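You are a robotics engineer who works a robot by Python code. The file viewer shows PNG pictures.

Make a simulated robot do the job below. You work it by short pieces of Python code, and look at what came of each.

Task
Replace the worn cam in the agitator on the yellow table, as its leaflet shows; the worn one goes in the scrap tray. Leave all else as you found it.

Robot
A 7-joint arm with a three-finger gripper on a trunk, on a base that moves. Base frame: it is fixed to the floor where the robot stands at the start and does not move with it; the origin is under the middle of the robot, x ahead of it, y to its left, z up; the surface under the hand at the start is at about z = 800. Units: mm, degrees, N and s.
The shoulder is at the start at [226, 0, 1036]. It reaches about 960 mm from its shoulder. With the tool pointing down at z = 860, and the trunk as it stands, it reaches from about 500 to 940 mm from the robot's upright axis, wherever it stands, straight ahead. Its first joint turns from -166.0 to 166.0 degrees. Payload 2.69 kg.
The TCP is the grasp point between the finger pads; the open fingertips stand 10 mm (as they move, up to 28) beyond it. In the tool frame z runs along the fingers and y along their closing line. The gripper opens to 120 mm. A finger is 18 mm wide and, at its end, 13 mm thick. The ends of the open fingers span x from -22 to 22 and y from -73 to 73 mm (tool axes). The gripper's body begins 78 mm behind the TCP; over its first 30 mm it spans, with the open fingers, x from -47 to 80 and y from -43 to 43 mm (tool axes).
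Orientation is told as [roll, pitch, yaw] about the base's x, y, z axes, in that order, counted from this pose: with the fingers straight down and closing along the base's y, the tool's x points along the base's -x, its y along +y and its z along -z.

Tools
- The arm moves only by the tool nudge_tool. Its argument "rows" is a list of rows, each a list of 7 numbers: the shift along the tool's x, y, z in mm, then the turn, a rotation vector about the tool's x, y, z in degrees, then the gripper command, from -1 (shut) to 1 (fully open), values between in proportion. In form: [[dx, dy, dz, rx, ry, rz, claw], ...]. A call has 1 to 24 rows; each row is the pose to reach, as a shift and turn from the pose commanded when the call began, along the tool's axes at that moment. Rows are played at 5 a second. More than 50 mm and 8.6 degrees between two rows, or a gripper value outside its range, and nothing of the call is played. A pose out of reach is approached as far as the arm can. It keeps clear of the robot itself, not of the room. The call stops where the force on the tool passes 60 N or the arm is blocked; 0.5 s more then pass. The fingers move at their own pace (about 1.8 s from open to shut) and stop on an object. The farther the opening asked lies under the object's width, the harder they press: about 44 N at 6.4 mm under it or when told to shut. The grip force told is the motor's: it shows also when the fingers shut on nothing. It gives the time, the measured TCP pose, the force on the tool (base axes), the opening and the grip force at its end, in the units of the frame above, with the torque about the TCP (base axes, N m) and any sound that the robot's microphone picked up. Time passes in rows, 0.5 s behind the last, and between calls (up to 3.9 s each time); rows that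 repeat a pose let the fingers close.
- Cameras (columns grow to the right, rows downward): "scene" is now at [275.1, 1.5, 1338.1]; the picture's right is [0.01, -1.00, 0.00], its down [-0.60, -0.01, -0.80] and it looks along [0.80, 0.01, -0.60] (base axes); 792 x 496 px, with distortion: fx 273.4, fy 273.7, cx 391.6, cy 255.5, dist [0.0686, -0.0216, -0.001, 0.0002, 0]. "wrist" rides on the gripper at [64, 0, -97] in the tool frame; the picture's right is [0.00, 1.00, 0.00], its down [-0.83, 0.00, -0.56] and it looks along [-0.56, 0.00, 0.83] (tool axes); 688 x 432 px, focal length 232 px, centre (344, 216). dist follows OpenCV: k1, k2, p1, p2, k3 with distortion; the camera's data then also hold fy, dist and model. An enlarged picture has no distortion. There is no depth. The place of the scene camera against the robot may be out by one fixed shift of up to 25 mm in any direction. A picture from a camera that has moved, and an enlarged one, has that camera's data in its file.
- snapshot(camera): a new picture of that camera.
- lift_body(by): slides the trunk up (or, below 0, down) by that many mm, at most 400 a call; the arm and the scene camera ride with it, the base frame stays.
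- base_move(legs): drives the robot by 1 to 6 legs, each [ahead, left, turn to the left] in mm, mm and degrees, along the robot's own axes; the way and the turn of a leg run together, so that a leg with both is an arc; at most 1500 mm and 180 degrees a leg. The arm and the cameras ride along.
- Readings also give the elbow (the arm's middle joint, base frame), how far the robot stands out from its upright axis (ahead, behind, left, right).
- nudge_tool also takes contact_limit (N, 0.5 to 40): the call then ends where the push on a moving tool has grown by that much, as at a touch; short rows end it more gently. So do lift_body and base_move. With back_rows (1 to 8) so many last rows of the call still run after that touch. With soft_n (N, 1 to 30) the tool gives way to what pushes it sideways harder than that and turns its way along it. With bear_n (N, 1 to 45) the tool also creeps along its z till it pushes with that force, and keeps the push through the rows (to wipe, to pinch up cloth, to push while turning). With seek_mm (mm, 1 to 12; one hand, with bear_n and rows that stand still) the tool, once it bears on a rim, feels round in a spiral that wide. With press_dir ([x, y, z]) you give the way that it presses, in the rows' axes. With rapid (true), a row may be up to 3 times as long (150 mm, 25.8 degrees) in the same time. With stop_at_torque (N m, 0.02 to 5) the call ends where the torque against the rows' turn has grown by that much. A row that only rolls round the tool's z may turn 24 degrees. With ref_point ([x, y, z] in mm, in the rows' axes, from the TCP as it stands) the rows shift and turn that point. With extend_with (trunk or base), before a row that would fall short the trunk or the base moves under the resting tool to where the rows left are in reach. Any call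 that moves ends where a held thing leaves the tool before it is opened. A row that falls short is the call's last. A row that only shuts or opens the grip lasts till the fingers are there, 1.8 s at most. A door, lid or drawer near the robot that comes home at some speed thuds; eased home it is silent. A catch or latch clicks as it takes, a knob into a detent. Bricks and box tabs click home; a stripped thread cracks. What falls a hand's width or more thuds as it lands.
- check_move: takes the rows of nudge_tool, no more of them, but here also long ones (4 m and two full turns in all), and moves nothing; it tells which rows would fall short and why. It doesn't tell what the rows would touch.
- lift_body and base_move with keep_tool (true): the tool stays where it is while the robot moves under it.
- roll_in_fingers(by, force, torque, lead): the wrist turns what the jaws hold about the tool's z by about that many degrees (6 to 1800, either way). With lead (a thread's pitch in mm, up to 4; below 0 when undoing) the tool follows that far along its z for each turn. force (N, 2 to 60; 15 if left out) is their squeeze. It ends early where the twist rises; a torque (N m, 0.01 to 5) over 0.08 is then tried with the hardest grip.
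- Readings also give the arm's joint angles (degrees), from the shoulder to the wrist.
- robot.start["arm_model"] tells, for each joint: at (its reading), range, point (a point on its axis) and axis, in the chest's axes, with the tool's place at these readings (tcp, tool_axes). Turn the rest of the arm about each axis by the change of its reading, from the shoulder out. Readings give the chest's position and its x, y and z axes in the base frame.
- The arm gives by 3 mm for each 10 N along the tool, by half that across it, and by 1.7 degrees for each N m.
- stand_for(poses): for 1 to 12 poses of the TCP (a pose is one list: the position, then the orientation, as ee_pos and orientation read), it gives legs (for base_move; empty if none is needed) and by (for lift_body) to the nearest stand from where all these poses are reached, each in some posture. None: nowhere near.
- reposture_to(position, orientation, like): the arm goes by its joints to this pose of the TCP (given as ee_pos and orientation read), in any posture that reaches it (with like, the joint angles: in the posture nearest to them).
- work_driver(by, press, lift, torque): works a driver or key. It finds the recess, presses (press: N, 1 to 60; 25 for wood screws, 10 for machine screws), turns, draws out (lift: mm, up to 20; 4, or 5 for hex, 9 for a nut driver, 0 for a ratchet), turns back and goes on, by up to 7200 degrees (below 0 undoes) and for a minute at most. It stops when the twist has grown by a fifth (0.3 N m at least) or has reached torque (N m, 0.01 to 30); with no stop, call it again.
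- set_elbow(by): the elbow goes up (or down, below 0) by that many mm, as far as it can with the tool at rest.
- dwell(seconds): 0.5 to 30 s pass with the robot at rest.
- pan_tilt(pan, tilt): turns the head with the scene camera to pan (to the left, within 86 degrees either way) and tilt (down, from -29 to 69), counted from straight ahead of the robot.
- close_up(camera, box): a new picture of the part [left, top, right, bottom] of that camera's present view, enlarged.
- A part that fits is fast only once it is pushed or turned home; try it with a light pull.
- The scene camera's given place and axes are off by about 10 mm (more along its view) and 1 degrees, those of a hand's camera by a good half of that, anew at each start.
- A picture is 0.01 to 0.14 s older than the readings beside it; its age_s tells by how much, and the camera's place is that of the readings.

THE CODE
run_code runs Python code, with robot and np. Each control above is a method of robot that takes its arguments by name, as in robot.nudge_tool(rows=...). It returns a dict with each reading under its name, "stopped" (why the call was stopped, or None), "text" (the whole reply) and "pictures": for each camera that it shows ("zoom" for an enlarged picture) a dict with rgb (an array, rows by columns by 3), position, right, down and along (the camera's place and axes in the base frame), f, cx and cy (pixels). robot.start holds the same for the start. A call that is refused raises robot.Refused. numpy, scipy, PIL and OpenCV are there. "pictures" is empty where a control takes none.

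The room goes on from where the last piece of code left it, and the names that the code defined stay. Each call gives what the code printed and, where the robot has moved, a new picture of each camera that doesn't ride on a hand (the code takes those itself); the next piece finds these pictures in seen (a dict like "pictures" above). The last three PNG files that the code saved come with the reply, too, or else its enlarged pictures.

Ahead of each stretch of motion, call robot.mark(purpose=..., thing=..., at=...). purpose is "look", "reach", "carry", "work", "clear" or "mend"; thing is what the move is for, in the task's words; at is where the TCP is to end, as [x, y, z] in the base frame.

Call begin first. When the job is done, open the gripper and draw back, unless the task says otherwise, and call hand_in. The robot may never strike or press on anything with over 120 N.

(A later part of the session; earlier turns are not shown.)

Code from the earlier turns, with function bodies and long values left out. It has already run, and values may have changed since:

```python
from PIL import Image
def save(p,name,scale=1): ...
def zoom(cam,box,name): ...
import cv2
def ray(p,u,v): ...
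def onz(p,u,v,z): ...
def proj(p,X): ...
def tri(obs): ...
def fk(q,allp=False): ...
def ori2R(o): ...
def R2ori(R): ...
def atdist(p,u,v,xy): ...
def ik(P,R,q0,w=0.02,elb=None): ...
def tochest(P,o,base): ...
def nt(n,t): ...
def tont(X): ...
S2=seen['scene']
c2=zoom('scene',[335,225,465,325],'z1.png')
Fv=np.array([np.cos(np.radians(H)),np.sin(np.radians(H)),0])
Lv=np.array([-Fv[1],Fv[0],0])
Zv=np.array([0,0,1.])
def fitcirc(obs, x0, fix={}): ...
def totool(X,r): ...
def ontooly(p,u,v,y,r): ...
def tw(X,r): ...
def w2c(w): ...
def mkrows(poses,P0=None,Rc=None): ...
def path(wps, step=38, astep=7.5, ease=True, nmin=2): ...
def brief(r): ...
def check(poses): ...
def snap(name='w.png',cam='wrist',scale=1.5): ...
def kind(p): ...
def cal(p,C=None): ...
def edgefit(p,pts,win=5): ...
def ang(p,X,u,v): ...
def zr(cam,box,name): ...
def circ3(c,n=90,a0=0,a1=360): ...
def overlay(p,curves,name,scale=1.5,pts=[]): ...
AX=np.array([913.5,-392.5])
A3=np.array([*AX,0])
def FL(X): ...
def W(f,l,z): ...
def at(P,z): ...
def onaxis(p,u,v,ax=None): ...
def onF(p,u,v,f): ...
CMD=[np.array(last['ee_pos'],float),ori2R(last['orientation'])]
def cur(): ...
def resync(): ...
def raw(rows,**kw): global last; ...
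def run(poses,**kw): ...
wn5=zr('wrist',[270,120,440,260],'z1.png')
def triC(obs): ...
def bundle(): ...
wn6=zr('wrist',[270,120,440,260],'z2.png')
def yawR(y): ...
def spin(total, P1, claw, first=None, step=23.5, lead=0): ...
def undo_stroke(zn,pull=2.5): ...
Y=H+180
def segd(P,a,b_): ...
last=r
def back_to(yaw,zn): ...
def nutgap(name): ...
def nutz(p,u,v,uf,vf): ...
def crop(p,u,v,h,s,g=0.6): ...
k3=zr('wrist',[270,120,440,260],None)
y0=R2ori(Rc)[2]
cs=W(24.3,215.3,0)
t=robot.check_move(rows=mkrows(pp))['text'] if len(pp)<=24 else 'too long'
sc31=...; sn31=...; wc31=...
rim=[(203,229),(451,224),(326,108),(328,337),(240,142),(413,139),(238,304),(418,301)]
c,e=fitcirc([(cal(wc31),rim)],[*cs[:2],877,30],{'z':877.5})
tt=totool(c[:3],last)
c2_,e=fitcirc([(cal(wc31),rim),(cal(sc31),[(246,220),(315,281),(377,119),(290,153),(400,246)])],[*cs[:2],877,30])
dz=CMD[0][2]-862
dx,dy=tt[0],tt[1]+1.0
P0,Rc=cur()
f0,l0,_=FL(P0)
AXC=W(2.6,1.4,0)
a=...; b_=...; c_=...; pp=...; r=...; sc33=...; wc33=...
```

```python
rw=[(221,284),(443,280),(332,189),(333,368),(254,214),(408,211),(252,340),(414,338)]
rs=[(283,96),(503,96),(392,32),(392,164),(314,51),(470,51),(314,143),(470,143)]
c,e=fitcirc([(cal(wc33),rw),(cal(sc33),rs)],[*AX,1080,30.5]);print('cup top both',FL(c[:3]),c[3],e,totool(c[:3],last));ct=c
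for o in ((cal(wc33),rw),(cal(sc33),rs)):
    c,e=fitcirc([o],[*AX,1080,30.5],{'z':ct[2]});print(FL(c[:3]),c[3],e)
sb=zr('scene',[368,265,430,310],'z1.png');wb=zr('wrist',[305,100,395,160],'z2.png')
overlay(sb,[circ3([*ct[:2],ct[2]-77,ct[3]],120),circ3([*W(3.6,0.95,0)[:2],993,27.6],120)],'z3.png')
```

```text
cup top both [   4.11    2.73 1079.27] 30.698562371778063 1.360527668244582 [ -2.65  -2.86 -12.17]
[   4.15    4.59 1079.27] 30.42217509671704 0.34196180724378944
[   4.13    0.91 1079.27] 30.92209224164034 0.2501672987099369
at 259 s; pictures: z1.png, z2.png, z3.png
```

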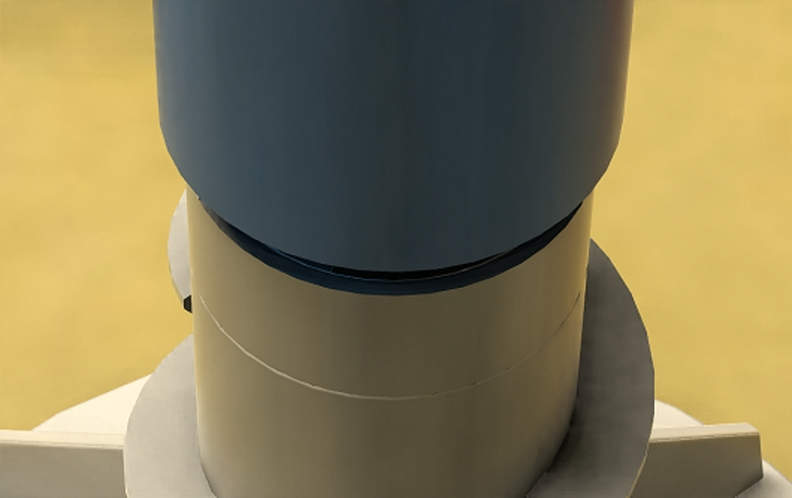

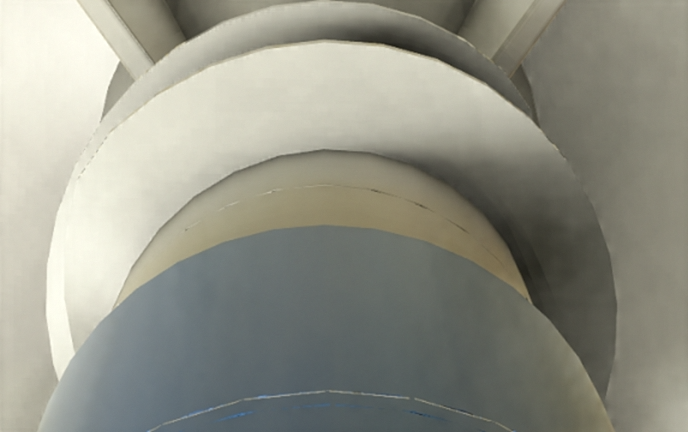

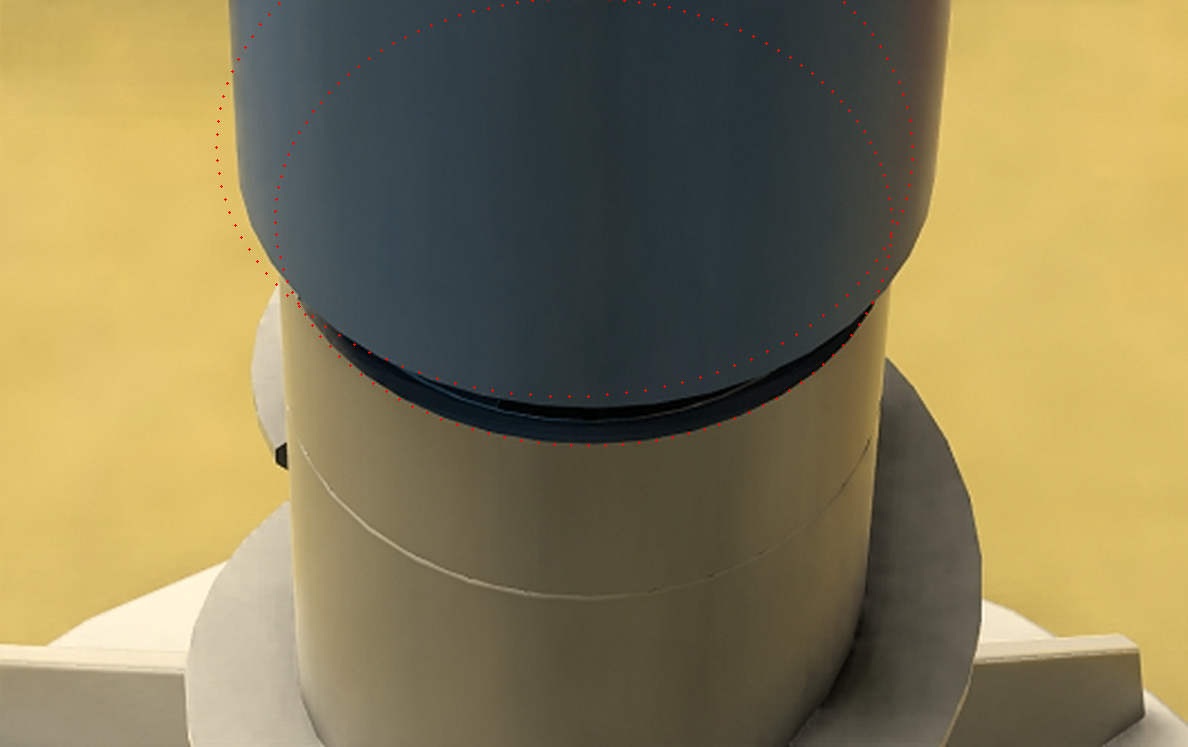

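```python
robot.mark(purpose='work',thing='cup',at=tw([-0.8,0,20],last).tolist())
r=raw([[-0.8,0,z,0,0,0,-1] for z in (2,5,7.5,10,12,14,16,18,20,22,24)],contact_limit=8)
sb2=zr('scene',[345,210,455,320],'z1.png');wb2=zr('wrist',[220,70,490,320],'z2.png')
```

```text
stopped: stopped in row 11: the force on the tool changed by as much as was asked; the commanded pose now lies on the row's line, as far along as the tool got
t 262.1 | ee_pos [919.0, -389.1, 1046.5] | orientation [0.0, 0.1, -158.3] | wrist_force [4.7, 0.6, 0.2] | ft_torque [0.06, -0.09, -0.05] | width 59.9 | grasp_force 41.5 | joint angles [-71.6, 115.7, 58.5, 122.8, 51.4, 99.2, -61.8] | elbow [629.0, -184.2, 1201.7] | chest position [525.0, -539.8, 1030.2]
  > joints allow a turn about the tool's z of: [240.0, -10.0]
  > heard: snap
  > stopped in row 11: the force on the tool changed by as much as was asked; the commanded pose now lies on the row's line, as far along as the tool got
  FL meas [   6.37    1.1  1046.5 ] cmd [   6.37    1.1  1046.5 ] [  -0.     0.1 -158.3]
at 262 s; pictures: scene, z1.png, z2.png
```

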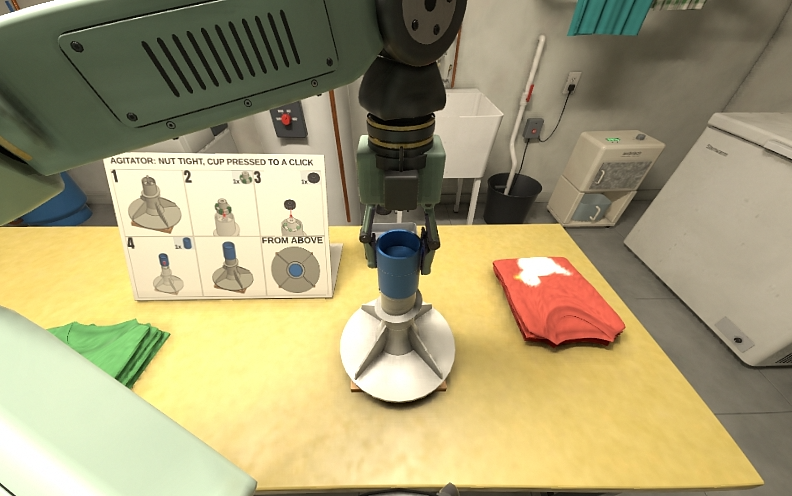

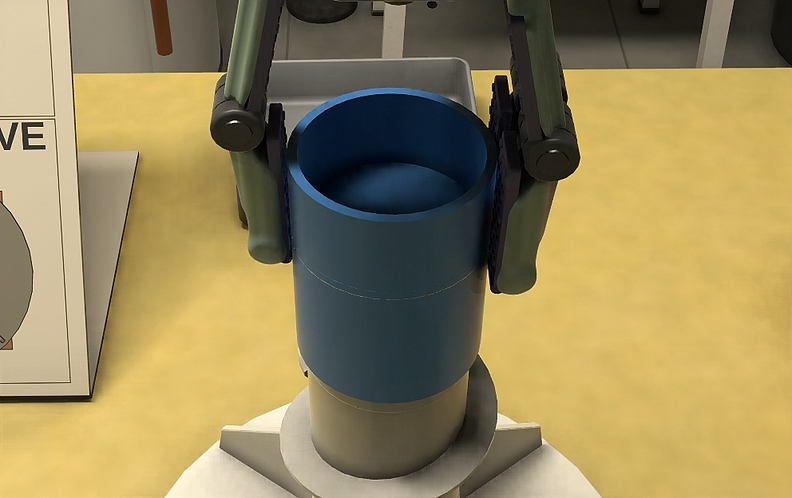

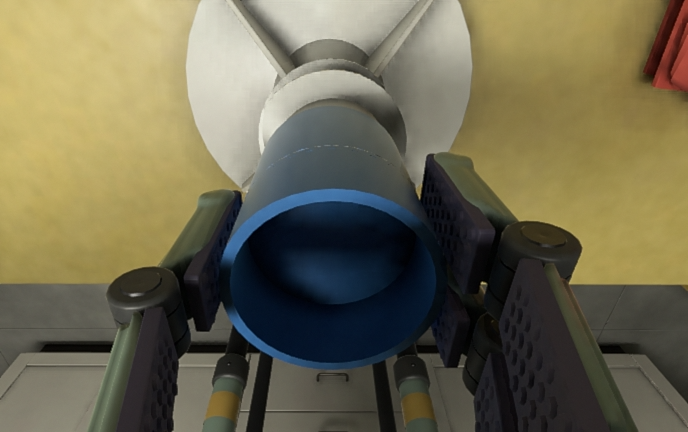

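```python
robot.mark(purpose='clear',thing='cup',at=W(-40,190,1105).tolist())
r=raw([[0,0,0,0,0,0,w2c(84)]]);resync()
P0,Rc=cur()
pp=path([(at(P0,1085),[0,0,Y],w2c(100)),(W(-2,35,1112),[0,0,Y],1),(W(-40,190,1110),[0,0,Y],1)],step=30)
t=robot.check_move(rows=mkrows(pp))['text'];print(t)
if 'every row is in reach' in t:
    r=run(pp)
    f1=zr('scene',[335,225,465,325],'z1.png');f2=zr('scene',[355,212,430,268],'z2.png')
```

```text
stopped: None
t 263.3 | ee_pos [919.1, -389.1, 1046.5] | orientation [0.0, 0.0, -158.3] | wrist_force [-0.8, 0.2, 0.0] | ft_torque [-0.01, 0.02, 0.0] | width 84.6 | grasp_force 0.1 | joint angles [-71.5, 115.7, 58.6, 122.7, 51.4, 99.2, -61.7] | elbow [628.1, -183.8, 1203.0] | chest position [524.8, -539.9, 1030.3]
  > mean force: [0.04, 0.16, -0.03]
  > joints allow a turn about the tool's z of: [240.0, -10.0]
  FL meas [   6.46    1.07 1046.5 ] cmd [   6.37    1.1  1046.5 ] [  -0.     0.1 -158.3]
every row is in reach
stopped: None
t 265.8 | ee_pos [801.9, -231.6, 1110.3] | orientation [0.2, -0.2, -157.9] | wrist_force [0.1, 0.1, -0.2] | ft_torque [0.02, 0.0, 0.01] | width 120.2 | grasp_force 0.0 | joint angles [-97.2, 110.6, 50.4, 113.1, 51.9, 114.3, -32.1] | elbow [482.6, -200.8, 1180.3] | chest position [524.9, -539.8, 1030.5]
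  > joints allow a turn about the tool's z of: [200.0, 0.0]
  FL meas [ -43.53  190.91 1110.3 ] cmd [ -40.  190. 1110.] [   0.     0.  -158.1]
at 266 s; pictures: scene, z1.png, z2.png
```

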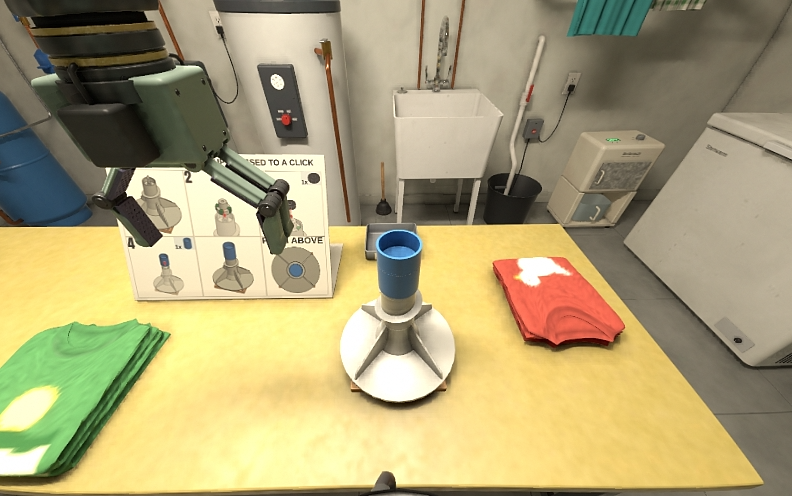

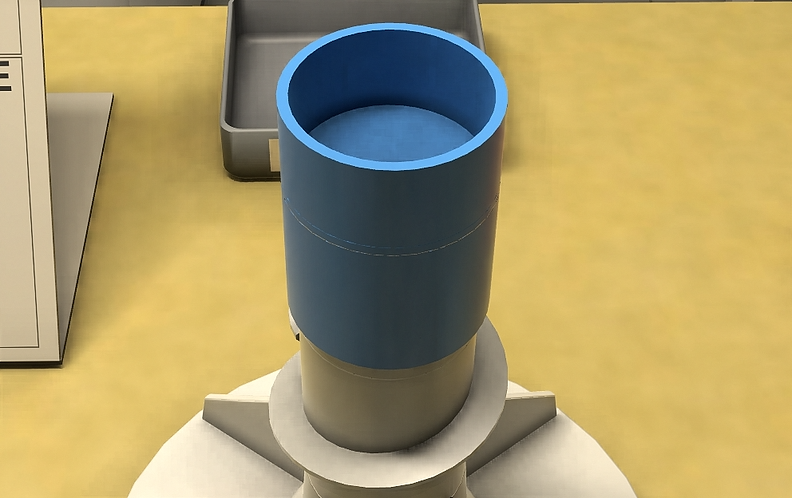

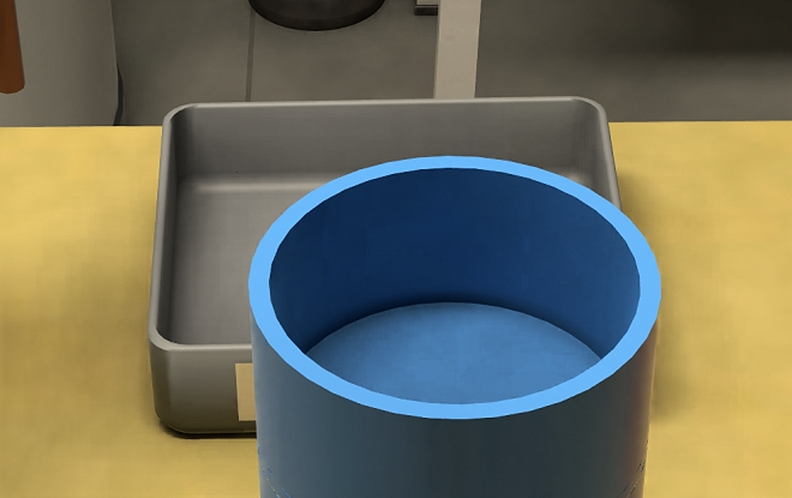

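```python
def h(p,vb,vs): return onF(p,389,vb,2.6-30.6)[2]-onF(p,389,vs,2.6-27.5)[2]
print('cup edge above seam: found',h(c2,382,393),'now',h(f1,369,381))
print('cup top: found',onF(c2,391,112,2.6),'now',onF(f1,392,95,2.6))
SF=robot.snapshot(camera='scene')['pictures']['scene'];SF['r']=last
def top(p):
    ff,ll=np.meshgrid(np.arange(420,-220,-1.5),np.arange(720,-520,-1.5),indexing='ij')
    X=A3+ff.reshape(-1,1)*Fv+ll.reshape(-1,1)*Lv+800*Zv
    uv=proj(cal(p),X).reshape(*ff.shape,2).astype(np.float32)
    return cv2.remap(np.ascontiguousarray(p['rgb']),uv[...,0],uv[...,1],cv2.INTER_LINEAR)
Image.fromarray(np.vstack([top(S2),top(SF)])).save('cmp.png')
```

```text
cup edge above seam: found 8.982207662475048 now 9.266347468859522
cup top: found [   2.6     0.83 1058.52] now [   2.6     0.74 1058.67]
at 266 s; pictures: cmp.png
```

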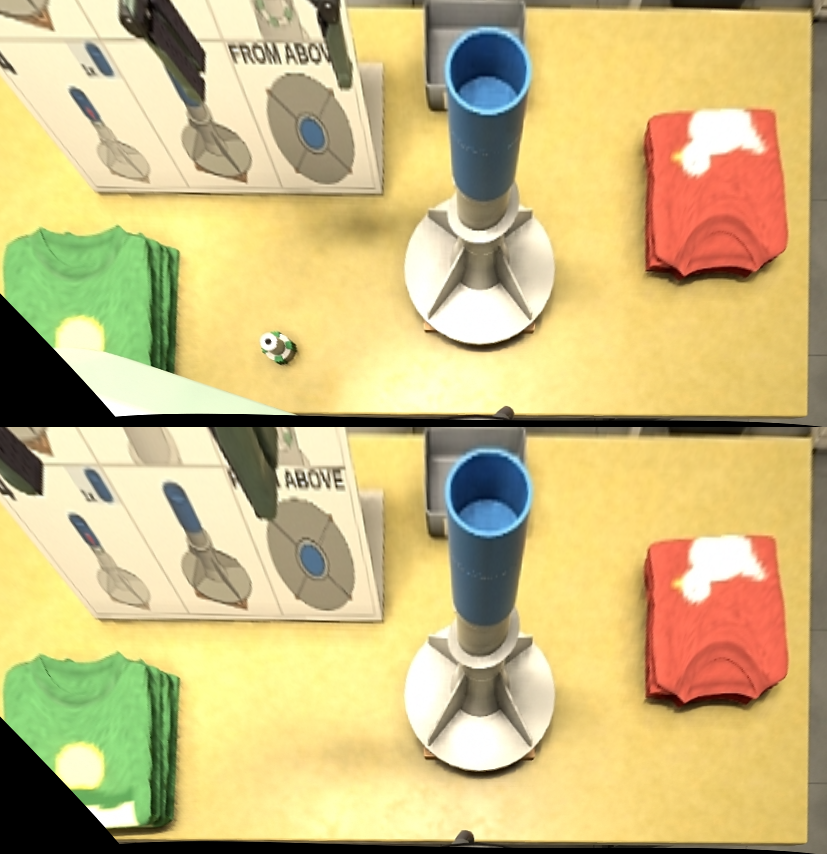

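Request:
hand_in()

```text
Handed in.
```

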